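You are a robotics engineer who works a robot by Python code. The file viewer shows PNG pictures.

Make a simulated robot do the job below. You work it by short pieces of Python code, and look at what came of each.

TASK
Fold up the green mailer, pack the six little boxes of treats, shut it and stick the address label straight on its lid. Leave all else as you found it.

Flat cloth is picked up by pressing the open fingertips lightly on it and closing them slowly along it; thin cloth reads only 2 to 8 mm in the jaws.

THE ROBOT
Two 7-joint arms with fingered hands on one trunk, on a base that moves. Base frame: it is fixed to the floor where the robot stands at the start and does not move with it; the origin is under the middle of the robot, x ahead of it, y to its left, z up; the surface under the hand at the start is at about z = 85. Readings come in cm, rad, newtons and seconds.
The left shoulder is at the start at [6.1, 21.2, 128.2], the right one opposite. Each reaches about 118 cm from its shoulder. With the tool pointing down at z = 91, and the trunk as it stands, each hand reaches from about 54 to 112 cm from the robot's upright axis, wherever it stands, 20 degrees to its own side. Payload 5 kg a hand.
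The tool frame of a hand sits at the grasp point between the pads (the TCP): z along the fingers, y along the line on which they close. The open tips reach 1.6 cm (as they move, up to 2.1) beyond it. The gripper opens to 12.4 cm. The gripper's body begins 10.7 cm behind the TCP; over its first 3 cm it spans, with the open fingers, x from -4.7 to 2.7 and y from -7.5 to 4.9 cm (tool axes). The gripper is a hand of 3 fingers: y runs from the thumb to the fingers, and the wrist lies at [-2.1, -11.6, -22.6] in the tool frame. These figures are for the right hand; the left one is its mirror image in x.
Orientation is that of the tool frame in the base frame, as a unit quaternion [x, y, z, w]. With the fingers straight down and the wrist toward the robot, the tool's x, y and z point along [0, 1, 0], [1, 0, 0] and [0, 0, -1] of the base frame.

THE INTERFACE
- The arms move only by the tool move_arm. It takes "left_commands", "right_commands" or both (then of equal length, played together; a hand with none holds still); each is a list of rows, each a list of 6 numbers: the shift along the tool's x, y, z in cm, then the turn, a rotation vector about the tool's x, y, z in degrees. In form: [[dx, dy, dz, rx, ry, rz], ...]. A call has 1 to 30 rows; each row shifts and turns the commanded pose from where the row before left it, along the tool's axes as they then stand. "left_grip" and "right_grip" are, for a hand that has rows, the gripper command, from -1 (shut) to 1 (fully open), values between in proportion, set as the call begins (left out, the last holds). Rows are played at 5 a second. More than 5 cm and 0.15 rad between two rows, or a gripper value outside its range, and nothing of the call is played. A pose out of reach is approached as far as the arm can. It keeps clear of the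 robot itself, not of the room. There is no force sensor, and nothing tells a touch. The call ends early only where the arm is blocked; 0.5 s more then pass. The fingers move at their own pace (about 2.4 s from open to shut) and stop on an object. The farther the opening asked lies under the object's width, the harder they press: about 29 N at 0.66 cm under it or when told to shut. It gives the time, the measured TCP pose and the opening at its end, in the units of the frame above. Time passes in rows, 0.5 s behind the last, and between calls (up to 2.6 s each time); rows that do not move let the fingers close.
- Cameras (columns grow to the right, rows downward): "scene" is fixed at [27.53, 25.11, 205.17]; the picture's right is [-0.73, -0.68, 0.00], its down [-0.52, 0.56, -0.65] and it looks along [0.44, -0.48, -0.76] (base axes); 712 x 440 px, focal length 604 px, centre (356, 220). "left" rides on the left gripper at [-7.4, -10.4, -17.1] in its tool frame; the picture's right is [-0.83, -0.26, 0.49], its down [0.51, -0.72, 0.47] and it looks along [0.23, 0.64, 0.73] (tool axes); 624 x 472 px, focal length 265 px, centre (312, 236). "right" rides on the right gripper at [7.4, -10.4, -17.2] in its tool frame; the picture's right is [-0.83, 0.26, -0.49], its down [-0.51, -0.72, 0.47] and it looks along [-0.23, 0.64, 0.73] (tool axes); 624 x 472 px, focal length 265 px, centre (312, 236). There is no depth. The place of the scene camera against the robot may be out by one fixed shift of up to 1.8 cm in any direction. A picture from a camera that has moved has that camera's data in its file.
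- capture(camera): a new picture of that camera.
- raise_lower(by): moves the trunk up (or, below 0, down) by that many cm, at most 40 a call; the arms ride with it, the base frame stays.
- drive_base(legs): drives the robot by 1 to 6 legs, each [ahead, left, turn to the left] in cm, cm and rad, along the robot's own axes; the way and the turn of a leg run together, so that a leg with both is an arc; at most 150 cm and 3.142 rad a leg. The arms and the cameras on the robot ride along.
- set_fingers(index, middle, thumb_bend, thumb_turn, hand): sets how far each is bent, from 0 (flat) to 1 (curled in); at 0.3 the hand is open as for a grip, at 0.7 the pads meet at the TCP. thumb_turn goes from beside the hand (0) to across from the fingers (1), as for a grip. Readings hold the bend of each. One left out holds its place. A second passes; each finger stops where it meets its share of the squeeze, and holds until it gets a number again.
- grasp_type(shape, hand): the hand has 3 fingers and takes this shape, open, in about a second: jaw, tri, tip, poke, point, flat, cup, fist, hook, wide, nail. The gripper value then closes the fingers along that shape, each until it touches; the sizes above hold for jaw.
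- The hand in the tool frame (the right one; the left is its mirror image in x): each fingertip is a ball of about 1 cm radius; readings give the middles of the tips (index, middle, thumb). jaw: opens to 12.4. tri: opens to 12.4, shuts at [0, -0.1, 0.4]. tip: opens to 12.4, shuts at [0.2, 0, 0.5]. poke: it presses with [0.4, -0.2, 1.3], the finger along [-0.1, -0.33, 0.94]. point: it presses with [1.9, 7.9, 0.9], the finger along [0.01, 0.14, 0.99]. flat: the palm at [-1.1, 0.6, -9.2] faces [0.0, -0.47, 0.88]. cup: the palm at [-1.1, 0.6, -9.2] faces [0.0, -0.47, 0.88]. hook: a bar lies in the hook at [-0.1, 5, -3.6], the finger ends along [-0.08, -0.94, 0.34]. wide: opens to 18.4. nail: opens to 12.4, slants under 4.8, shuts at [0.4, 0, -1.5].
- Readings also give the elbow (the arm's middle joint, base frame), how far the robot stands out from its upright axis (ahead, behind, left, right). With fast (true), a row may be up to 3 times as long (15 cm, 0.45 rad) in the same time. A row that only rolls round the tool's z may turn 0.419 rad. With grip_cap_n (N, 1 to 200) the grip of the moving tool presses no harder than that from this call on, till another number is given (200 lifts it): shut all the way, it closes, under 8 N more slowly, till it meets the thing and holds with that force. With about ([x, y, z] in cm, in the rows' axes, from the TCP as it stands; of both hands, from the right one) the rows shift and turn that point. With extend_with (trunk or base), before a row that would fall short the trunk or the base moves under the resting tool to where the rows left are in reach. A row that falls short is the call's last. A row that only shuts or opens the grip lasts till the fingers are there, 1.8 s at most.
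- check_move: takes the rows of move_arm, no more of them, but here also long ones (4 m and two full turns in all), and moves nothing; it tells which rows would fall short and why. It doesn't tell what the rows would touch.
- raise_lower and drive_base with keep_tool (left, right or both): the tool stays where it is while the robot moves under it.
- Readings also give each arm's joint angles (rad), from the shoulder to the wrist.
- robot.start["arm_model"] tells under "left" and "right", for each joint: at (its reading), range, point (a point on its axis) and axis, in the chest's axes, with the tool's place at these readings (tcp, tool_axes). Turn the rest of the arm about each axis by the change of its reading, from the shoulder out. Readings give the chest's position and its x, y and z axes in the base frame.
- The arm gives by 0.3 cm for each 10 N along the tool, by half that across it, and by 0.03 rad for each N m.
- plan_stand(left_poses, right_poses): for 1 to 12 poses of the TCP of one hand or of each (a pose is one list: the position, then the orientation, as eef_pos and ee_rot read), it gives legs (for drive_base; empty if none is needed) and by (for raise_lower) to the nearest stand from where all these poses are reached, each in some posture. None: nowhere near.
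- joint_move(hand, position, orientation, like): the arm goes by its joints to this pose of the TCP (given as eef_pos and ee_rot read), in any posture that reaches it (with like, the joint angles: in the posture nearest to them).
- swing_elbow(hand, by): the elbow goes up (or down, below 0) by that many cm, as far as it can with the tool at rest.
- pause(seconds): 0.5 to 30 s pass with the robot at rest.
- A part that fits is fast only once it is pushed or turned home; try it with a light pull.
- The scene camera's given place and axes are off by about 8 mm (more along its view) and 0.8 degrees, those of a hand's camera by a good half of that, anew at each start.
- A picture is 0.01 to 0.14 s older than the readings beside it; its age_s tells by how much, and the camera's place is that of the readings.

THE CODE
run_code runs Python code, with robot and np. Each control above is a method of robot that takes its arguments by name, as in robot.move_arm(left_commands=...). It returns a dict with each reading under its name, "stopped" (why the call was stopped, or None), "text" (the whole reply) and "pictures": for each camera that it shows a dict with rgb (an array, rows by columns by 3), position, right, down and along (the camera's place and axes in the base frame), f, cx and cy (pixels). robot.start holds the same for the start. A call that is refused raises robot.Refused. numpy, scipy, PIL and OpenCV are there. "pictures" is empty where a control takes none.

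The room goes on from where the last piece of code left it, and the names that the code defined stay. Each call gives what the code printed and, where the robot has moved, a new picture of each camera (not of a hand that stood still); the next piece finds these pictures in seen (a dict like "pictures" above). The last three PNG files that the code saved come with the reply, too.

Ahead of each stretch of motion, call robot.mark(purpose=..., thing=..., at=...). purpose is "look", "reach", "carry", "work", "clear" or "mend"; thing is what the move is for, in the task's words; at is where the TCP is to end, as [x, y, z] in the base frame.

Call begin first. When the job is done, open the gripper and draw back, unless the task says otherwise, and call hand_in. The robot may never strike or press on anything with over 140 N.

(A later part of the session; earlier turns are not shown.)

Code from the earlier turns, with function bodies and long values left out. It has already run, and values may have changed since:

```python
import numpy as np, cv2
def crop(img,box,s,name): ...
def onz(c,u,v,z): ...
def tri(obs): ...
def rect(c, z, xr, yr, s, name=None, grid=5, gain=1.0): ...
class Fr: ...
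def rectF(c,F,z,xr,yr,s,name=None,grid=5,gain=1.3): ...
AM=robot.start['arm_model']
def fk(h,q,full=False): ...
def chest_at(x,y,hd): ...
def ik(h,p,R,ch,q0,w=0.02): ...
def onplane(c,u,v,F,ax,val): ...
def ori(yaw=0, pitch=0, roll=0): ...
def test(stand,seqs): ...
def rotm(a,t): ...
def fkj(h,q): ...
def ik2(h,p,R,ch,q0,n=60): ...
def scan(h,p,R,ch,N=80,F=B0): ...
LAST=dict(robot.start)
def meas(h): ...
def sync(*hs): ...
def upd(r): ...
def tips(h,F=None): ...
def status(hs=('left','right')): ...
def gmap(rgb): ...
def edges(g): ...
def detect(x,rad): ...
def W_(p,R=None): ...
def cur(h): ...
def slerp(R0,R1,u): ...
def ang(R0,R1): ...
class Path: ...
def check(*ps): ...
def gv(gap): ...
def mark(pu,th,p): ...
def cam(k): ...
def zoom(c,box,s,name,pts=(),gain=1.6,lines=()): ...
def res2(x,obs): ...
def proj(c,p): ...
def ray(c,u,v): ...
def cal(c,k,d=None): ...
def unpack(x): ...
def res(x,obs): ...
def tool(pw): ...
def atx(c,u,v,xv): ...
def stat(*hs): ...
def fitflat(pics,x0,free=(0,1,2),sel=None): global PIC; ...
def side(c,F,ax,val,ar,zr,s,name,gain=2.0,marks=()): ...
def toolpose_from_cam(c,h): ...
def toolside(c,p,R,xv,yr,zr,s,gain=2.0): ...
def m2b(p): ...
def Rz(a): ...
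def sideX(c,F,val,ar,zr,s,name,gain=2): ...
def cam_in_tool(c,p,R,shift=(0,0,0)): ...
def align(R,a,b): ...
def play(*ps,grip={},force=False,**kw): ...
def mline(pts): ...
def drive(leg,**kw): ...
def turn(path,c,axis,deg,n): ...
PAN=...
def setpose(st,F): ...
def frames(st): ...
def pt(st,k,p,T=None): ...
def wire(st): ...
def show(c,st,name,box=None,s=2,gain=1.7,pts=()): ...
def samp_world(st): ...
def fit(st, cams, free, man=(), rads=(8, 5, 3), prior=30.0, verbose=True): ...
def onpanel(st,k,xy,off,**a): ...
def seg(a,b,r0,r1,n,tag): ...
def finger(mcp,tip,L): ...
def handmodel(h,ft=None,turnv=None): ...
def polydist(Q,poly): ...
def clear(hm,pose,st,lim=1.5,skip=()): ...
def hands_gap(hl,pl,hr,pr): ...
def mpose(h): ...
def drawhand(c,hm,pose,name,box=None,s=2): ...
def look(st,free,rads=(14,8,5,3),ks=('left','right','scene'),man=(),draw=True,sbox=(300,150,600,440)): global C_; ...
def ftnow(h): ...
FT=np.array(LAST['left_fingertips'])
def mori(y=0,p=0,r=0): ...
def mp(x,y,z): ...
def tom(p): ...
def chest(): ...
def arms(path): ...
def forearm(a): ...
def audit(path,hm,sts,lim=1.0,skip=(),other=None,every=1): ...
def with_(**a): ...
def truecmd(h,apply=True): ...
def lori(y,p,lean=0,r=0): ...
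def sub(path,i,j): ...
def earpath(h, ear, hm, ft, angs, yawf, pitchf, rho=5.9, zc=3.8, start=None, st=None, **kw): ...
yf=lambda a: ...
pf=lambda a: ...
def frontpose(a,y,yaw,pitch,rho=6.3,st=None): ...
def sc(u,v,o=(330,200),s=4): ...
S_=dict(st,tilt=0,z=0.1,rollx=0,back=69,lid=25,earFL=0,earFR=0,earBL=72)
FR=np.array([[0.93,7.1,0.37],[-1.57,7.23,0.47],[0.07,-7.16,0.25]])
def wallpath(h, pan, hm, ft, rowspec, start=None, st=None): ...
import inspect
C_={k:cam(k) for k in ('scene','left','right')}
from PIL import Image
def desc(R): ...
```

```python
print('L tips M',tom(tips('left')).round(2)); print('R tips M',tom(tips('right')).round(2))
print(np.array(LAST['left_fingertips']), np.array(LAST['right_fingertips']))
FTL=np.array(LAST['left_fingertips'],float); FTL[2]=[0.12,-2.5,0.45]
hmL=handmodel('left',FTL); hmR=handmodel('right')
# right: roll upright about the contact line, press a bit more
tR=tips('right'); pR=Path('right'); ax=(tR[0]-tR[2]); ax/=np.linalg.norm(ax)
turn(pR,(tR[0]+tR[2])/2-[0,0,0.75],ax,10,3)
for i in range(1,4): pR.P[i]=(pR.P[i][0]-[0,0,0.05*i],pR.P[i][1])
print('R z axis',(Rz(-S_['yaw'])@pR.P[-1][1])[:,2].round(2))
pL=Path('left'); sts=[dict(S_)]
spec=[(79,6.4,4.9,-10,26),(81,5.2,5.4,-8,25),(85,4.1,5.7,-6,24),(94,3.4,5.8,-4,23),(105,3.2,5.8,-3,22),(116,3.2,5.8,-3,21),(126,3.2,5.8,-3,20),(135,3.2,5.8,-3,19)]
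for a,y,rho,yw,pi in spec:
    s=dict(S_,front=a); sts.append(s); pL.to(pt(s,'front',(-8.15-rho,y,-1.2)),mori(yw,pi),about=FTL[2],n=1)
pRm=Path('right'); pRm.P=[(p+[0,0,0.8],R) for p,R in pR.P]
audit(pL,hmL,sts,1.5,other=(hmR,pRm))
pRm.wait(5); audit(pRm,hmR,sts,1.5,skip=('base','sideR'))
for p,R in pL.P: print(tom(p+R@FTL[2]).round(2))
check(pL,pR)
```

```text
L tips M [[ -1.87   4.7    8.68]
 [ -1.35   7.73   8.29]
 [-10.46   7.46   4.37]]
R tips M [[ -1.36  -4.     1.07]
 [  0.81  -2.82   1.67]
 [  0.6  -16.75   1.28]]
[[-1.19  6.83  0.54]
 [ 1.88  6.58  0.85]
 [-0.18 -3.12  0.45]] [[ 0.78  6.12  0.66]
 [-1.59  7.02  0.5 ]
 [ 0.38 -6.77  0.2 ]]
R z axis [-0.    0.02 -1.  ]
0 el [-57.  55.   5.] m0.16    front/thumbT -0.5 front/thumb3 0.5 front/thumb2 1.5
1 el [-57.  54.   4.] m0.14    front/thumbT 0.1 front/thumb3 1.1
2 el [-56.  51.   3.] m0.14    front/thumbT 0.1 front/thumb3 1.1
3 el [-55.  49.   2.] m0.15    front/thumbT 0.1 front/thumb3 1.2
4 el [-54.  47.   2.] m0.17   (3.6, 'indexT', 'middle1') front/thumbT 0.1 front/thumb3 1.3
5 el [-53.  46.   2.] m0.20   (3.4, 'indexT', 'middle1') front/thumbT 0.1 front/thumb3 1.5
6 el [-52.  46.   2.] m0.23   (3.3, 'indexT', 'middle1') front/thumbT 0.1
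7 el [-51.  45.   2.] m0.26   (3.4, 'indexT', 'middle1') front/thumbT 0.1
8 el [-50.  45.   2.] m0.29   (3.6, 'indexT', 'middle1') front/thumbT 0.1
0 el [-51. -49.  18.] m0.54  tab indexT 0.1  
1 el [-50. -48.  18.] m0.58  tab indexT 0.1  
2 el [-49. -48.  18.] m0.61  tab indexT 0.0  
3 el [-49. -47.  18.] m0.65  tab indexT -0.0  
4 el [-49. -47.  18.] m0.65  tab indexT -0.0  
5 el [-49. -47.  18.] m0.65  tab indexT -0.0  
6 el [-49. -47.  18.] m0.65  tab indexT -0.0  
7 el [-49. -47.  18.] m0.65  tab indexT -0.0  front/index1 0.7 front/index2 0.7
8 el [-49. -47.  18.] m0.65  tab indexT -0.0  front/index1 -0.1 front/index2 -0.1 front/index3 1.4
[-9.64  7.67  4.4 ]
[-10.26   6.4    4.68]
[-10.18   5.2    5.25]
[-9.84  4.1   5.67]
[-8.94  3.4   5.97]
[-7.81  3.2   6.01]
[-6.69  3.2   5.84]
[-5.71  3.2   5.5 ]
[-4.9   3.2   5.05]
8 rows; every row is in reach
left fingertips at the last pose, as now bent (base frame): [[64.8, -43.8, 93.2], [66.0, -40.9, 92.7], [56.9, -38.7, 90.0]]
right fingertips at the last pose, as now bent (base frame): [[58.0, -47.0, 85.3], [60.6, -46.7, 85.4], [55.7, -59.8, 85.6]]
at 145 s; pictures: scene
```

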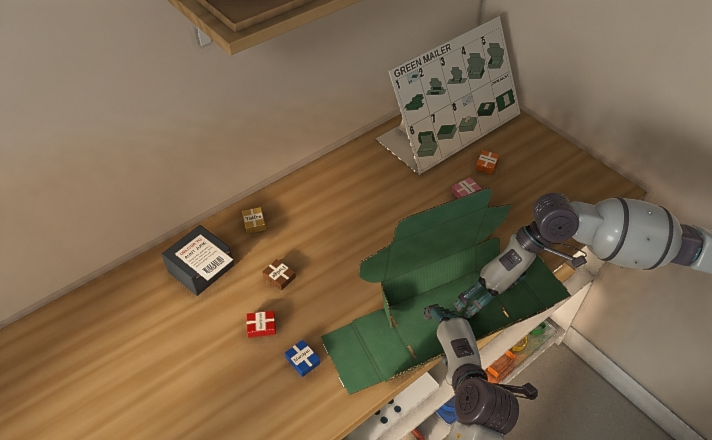

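```python
pR=Path('right'); turn(pR,(tR[0]+tR[2])/2-[0,0,0.75],ax,15,3)
for i in range(1,4): pR.P[i]=(pR.P[i][0]-[0,0,0.04*i],pR.P[i][1])
pRm=Path('right'); pRm.P=[(p+[0,0,0.8],R) for p,R in pR.P]; pRm.wait(5)
audit(pRm,hmR,sts,2.5,skip=('base','sideR'))
mark('work','front wall of the green mailer',pL.P[-1][0])
play(sub(pL,0,5),pR); stat()
print('L tips M',tom(tips('left')).round(2)); print('R tips M',tom(tips('right')).round(2))
S1=look(dict(S_,front=100),['x','y','yaw','front','back','lid'])
```

```text
0 el [-51. -49.  18.] m0.54  tab indexT 0.1  
1 el [-50. -48.  18.] m0.59  tab indexT 0.1  
2 el [-49. -47.  18.] m0.65  tab indexT 0.1  flapR/wrist 1.7
3 el [-47. -46.  18.] m0.68  tab middleT -0.0  flapR/wrist -0.0 flapR/flange 1.9
4 el [-47. -46.  18.] m0.68  tab middleT -0.0  flapR/wrist -0.0 flapR/flange 1.9
5 el [-47. -46.  18.] m0.68  tab middleT -0.0  flapR/wrist -0.0 flapR/flange 1.9
6 el [-47. -46.  18.] m0.68  tab middleT -0.0  flapR/wrist -0.0 flapR/flange 1.9 front/index1 2.4 front/index2 2.4
7 el [-47. -46.  18.] m0.68  tab middleT -0.0  flapR/wrist -0.0 front/index1 1.1 front/index2 1.1 flapR/flange 1.9
8 el [-47. -46.  18.] m0.68  tab middleT -0.0  flapR/wrist -0.0 front/index1 0.3 front/index2 0.3 front/index3 1.5 flapR/flange 1.9
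left tcp [-17.48   4.68   7.37] dev [-0.13 -0.28  0.  ] rot dev [-0.15 -0.14  0.16] gap 11.3 [0.31, 0.32, 0.36, 1.0]
   tips [[-11.49, 1.84, 9.45], [-10.8, 4.84, 9.06], [-22.38, 6.73, 4.8]] elbow [-53.  46.   1.] q [ 0.75  0.4  -0.82  2.32 -0.1  -1.42  0.71]
right tcp [-14.21  -8.94   1.66] dev [ 0.25 -0.06  0.94] rot dev [ 0.75 -1.29 -0.1 ] gap 10.9 [0.31, 0.3, 0.38, 0.97]
   tips [[-14.52, -1.79, 1.55], [-12.06, -1.9, 1.36], [-14.89, -15.74, 1.37]] elbow [-48. -46.  18.] q [ 1.06  0.84 -0.75  1.81  1.57 -1.31 -0.81]
L tips M [[  0.72   1.16   9.45]
 [  0.76   4.23   9.06]
 [-10.96   3.63   4.8 ]]
R tips M [[ -1.47  -3.03   1.55]
 [  0.96  -2.62   1.36]
 [  1.12 -16.74   1.37]]
260 pts, med res 0.71; x -12.04(0.0), y 0.90(0.0), yaw -13.50(0.0), front 95.46(1.6), back 71.16(0.4), lid 25.01(0.6)
at 149 s; pictures: scene, right, left, a.png, b.png, c.png
```

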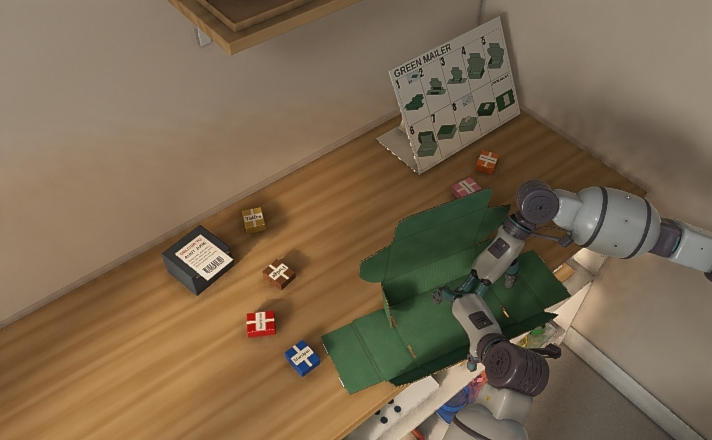

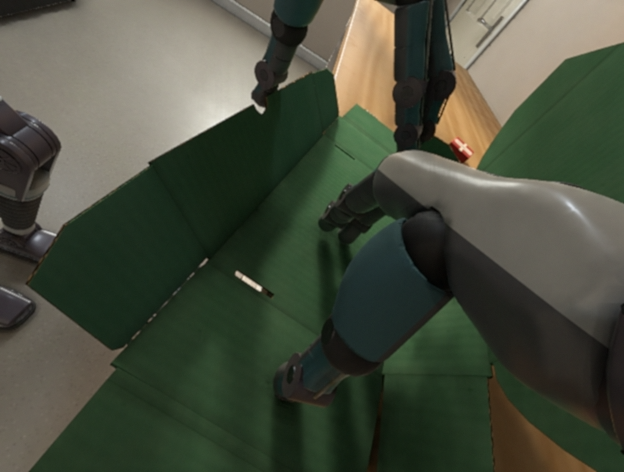

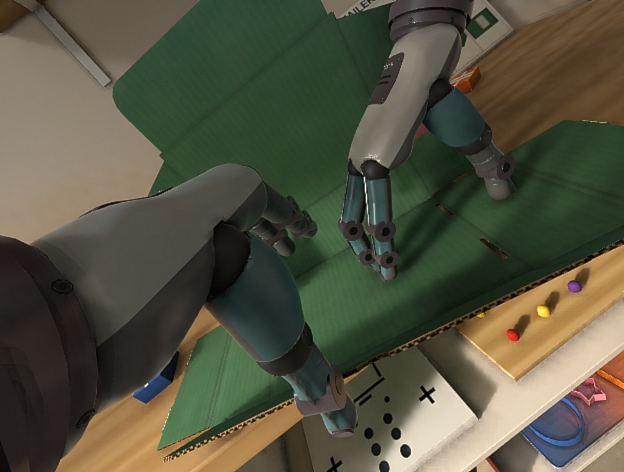

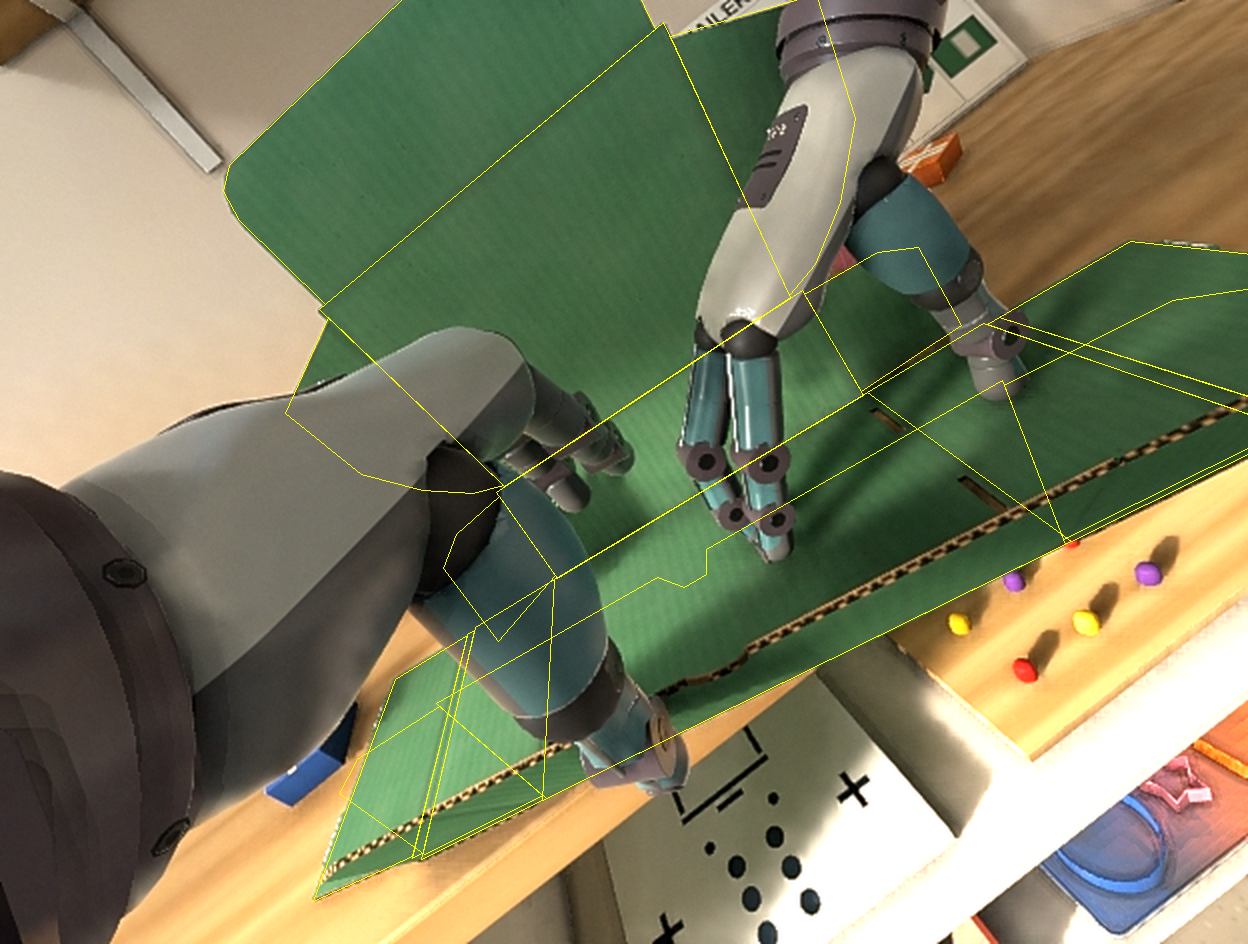

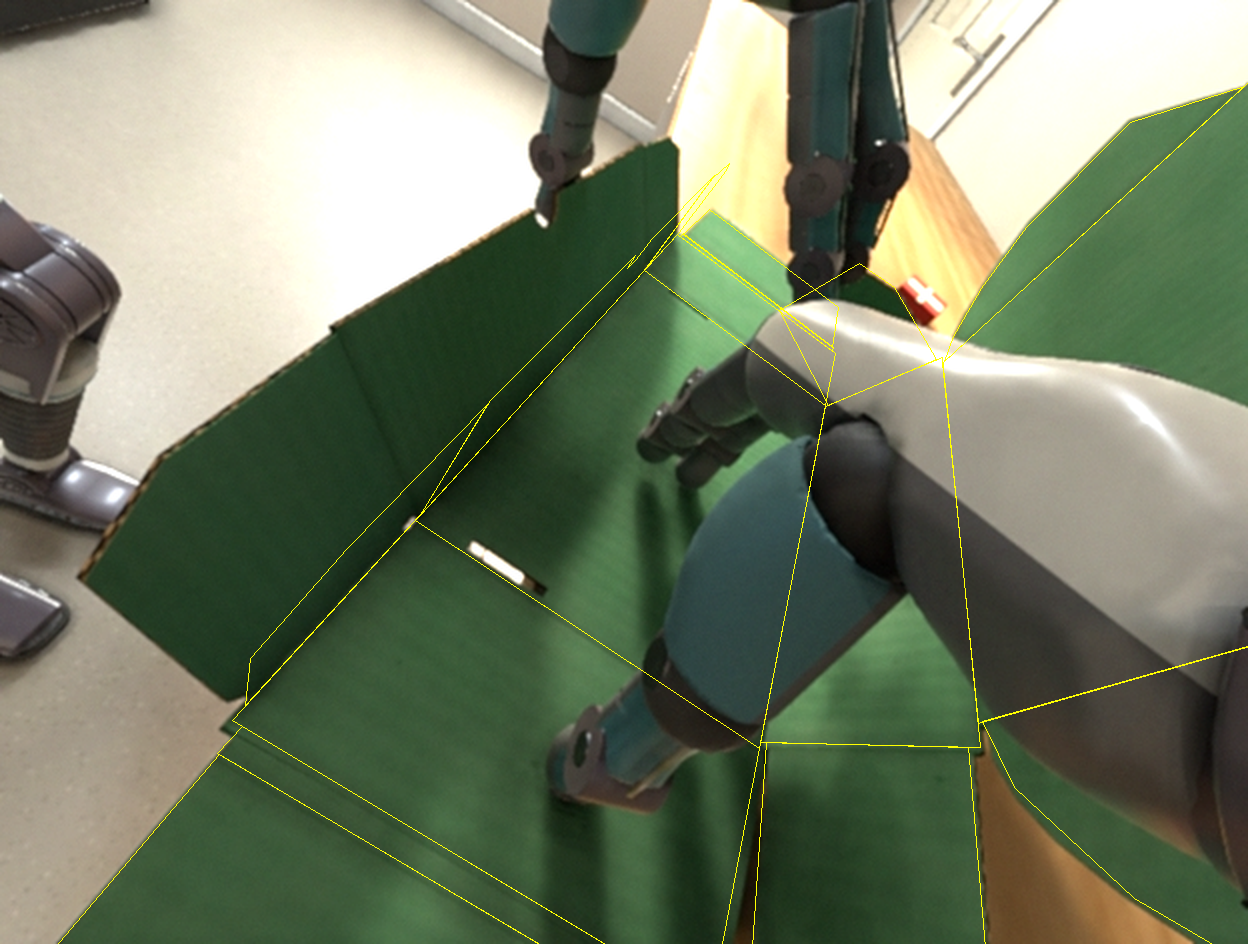

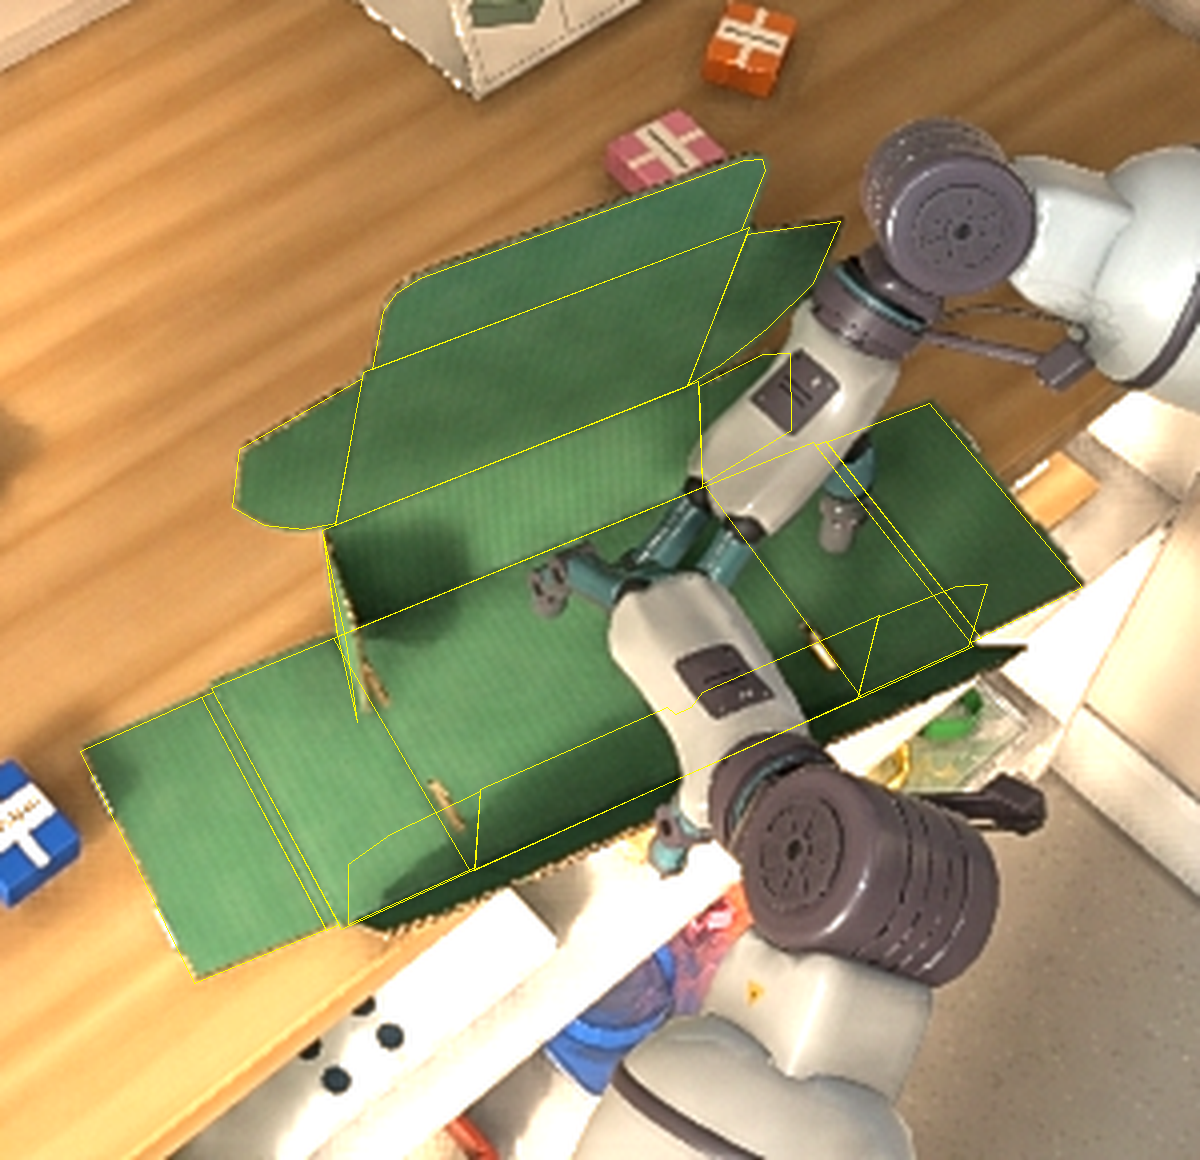

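```python
S1=fit(dict(S1,front=64),list(C_.values()),['x','y','yaw','front','back','lid'],rads=(10,6,3))
show(C_['left'],S1,'a.png'); show(C_['right'],S1,'b.png')
print(LAST['text'])
S_=S1
print('L tips M',tom(tips('left')).round(2)); print(np.array(LAST['left_fingertips']))
print(clear(handmodel('left'),mpose('left'),S_,2.5))
import linecache
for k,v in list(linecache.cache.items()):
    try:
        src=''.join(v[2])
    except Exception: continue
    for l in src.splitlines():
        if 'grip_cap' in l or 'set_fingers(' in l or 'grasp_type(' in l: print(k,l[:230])
```

```text
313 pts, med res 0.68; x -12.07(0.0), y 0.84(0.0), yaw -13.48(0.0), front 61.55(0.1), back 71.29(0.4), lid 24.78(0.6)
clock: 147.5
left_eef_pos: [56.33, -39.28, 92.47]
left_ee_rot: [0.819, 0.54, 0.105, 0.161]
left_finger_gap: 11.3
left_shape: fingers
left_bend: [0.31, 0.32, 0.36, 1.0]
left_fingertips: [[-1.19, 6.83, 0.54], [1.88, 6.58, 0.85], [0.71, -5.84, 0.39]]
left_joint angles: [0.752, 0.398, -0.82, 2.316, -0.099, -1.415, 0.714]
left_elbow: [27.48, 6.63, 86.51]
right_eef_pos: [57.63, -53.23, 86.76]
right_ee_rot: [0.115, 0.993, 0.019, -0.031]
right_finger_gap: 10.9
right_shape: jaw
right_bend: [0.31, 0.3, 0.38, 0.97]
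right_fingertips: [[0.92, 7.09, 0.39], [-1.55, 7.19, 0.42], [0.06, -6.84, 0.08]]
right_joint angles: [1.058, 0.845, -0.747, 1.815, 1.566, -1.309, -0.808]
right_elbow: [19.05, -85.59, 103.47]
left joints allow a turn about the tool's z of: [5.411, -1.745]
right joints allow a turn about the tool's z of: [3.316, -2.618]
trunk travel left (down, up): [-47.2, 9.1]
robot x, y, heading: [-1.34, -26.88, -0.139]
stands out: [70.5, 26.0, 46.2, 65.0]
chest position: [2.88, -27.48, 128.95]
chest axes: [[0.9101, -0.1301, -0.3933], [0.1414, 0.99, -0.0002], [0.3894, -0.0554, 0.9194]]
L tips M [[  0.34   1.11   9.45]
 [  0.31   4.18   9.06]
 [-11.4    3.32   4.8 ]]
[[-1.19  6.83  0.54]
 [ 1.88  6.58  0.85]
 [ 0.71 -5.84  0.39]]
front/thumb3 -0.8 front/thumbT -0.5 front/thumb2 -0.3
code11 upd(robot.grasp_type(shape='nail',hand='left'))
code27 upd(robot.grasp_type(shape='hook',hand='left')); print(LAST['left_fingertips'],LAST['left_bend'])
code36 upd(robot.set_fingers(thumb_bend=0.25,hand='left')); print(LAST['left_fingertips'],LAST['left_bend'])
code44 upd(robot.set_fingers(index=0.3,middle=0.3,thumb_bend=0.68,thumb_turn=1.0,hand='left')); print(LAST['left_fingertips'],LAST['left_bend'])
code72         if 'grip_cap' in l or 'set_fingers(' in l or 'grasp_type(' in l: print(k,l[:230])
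at 149 s; pictures: a.png, b.png
```

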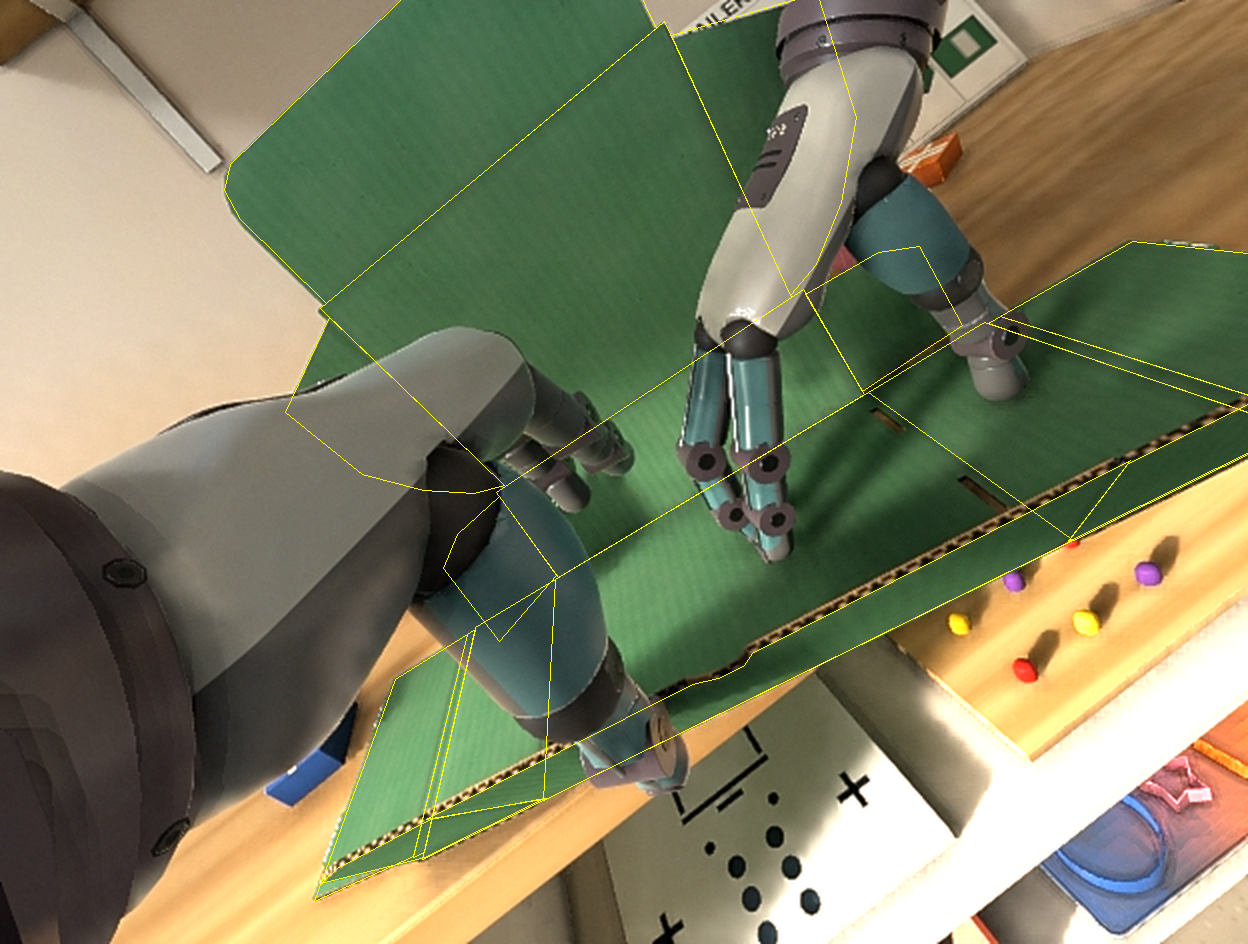

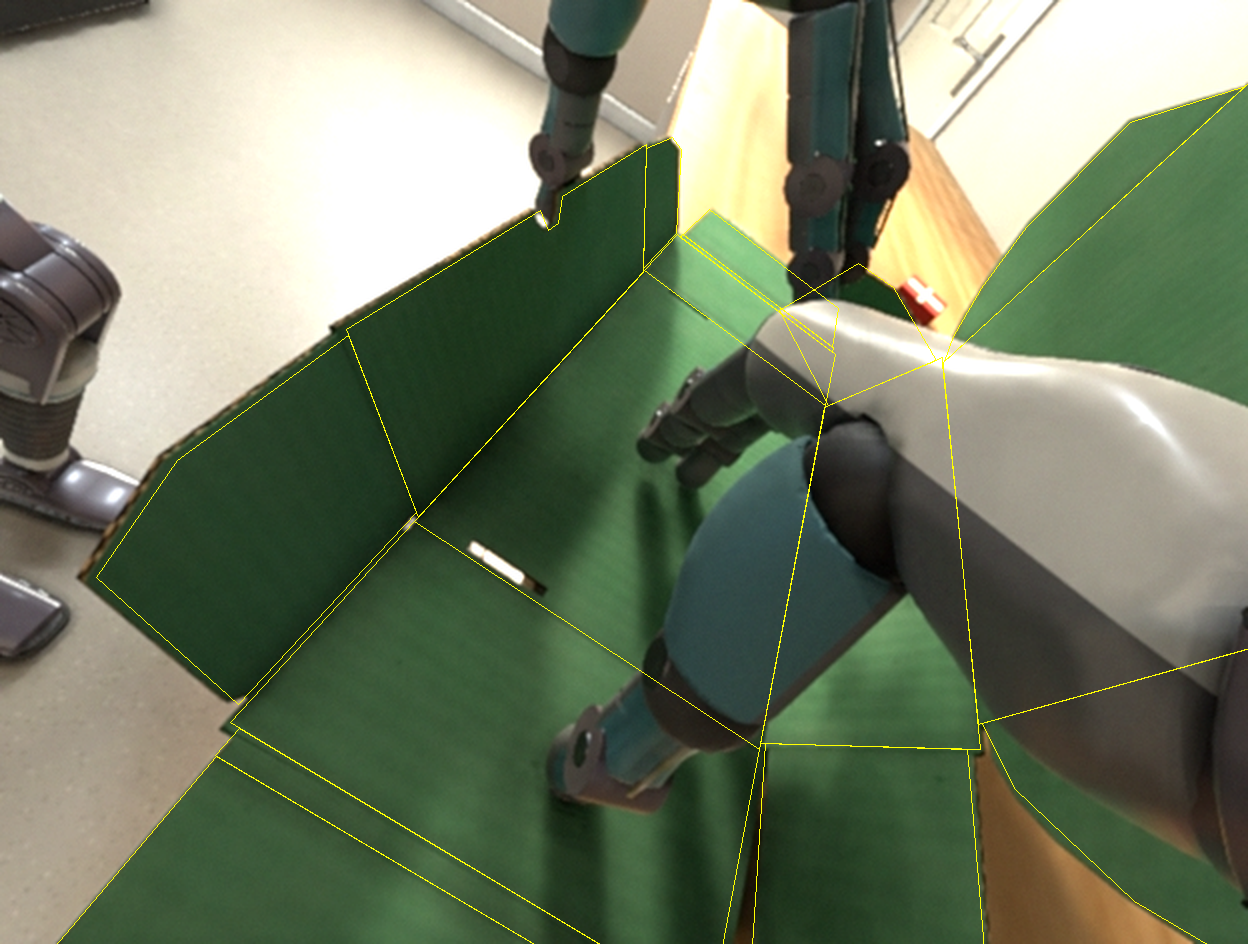

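```python
tl=tips('left')
zoom(C_['left'],(240,280,400,440),6,'a.png',pts=tl,gain=2.0)
zoom(C_['right'],(210,20,350,160),7,'b.png',pts=tl,gain=2.5)
zoom(C_['scene'],(430,320,520,400),10,'c.png',pts=tl,gain=2.0)
truecmd('left',apply=False); truecmd('right',apply=False)
```

```text
left cmd offset [ 0.02 -0.02  0.02] spread [0.04 0.03 0.06]
right cmd offset [ 0.07 -0.1  -0.05] spread [0.04 0.02 0.03]
at 152 s; pictures: scene, left, a.png, b.png, c.png
```

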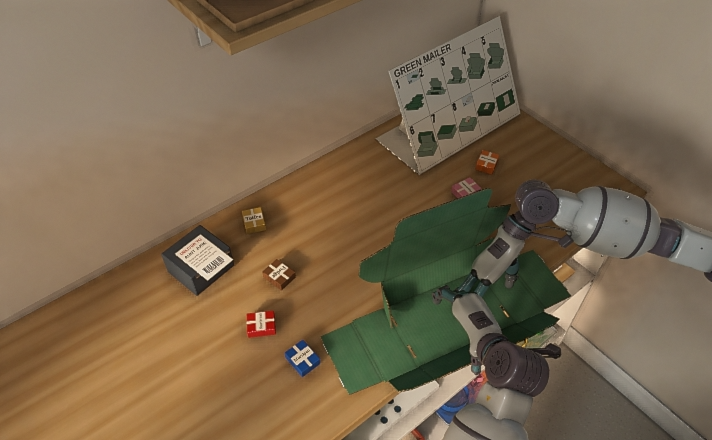

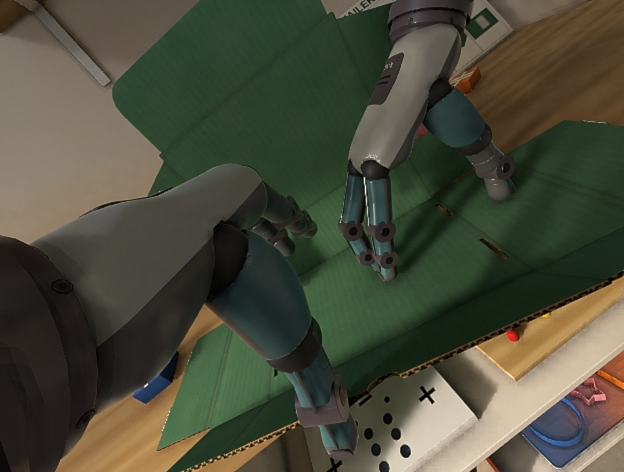

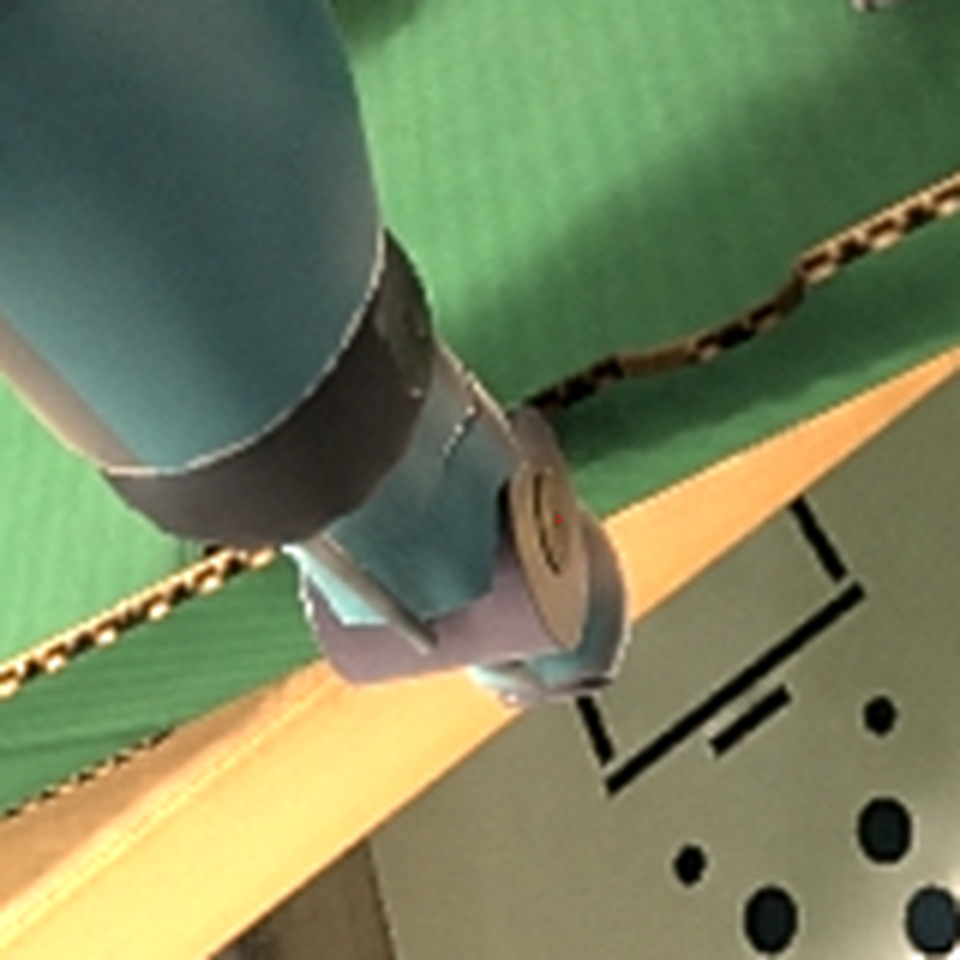

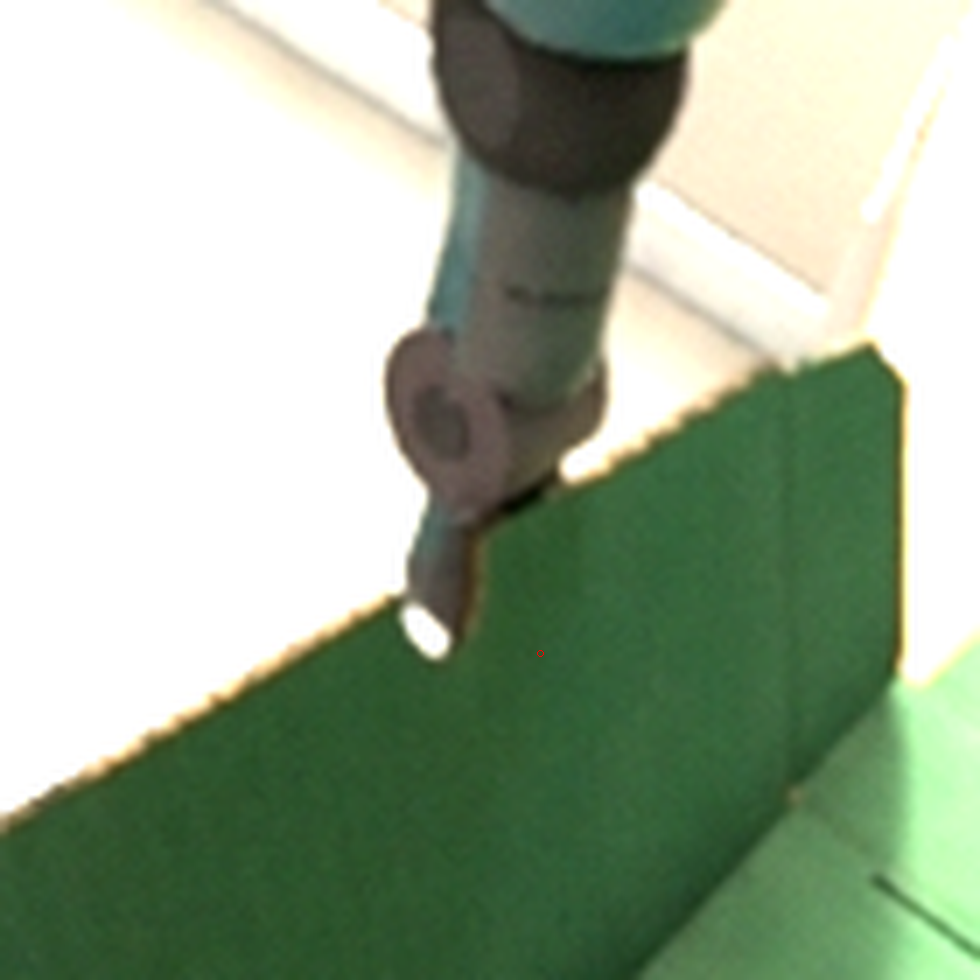

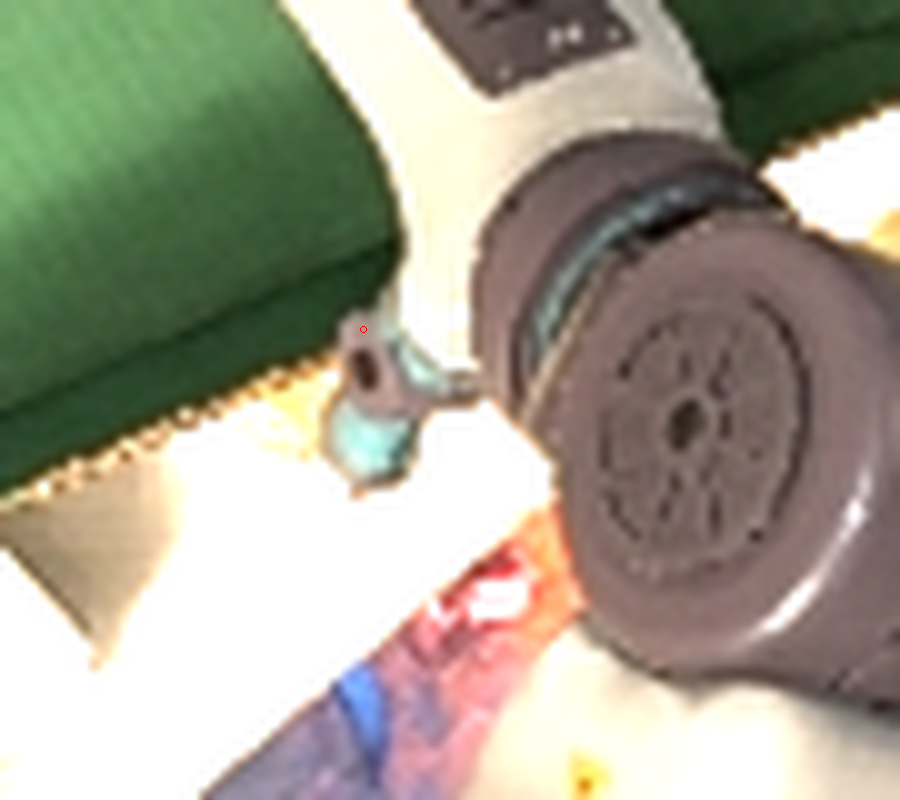

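```python
mark('mend','front wall of the green mailer',cur('left')[0])
upd(robot.grasp_type(shape='jaw',hand='left')); stat(); print(LAST['left_fingertips'])
S_=look(dict(S_,front=48),['x','y','yaw','front','back','lid'])
print('L tips M',tom(tips('left')).round(2)); print(clear(handmodel('left'),mpose('left'),S_,2.5))
```

```text
left tcp [-17.55   4.95   7.56] dev [-0.2  -0.01  0.19] rot dev [-0.08  0.02 -0.15] gap 12.29 [0.31, 0.3, 0.27, 0.98]
   tips [[-11.48, 2.44, 9.68], [-10.57, 4.68, 9.72], [-24.27, 6.99, 4.64]] elbow [-52.  46.   1.] q [ 0.75  0.4  -0.82  2.32 -0.1  -1.42  0.71]
right tcp [-14.21  -8.93   1.68] dev [ 0.26 -0.05  0.96] rot dev [ 0.86 -1.29 -0.22] gap 10.96 [0.31, 0.3, 0.38, 0.97]
   tips [[-14.5, -1.78, 1.58], [-12.07, -1.83, 1.26], [-15.02, -15.78, 1.44]] elbow [-48. -47.  18.] q [ 1.05  0.85 -0.74  1.81  1.57 -1.31 -0.81]
[[-0.81, 6.84, 0.48], [1.59, 7.12, 0.54], [0.19, -7.6, 0.08]]
326 pts, med res 0.70; x -12.10(0.0), y 0.83(0.0), yaw -13.57(0.1), front 63.41(0.3), back 72.06(0.4), lid 23.54(0.6)
L tips M [[  0.23   1.71   9.68]
 [  0.59   4.1    9.72]
 [-13.27   3.13   4.64]]
front/thumb2 0.8 front/thumb3 0.8 front/thumbT 1.4
at 155 s; pictures: scene, left, a.png, b.png, c.png
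```

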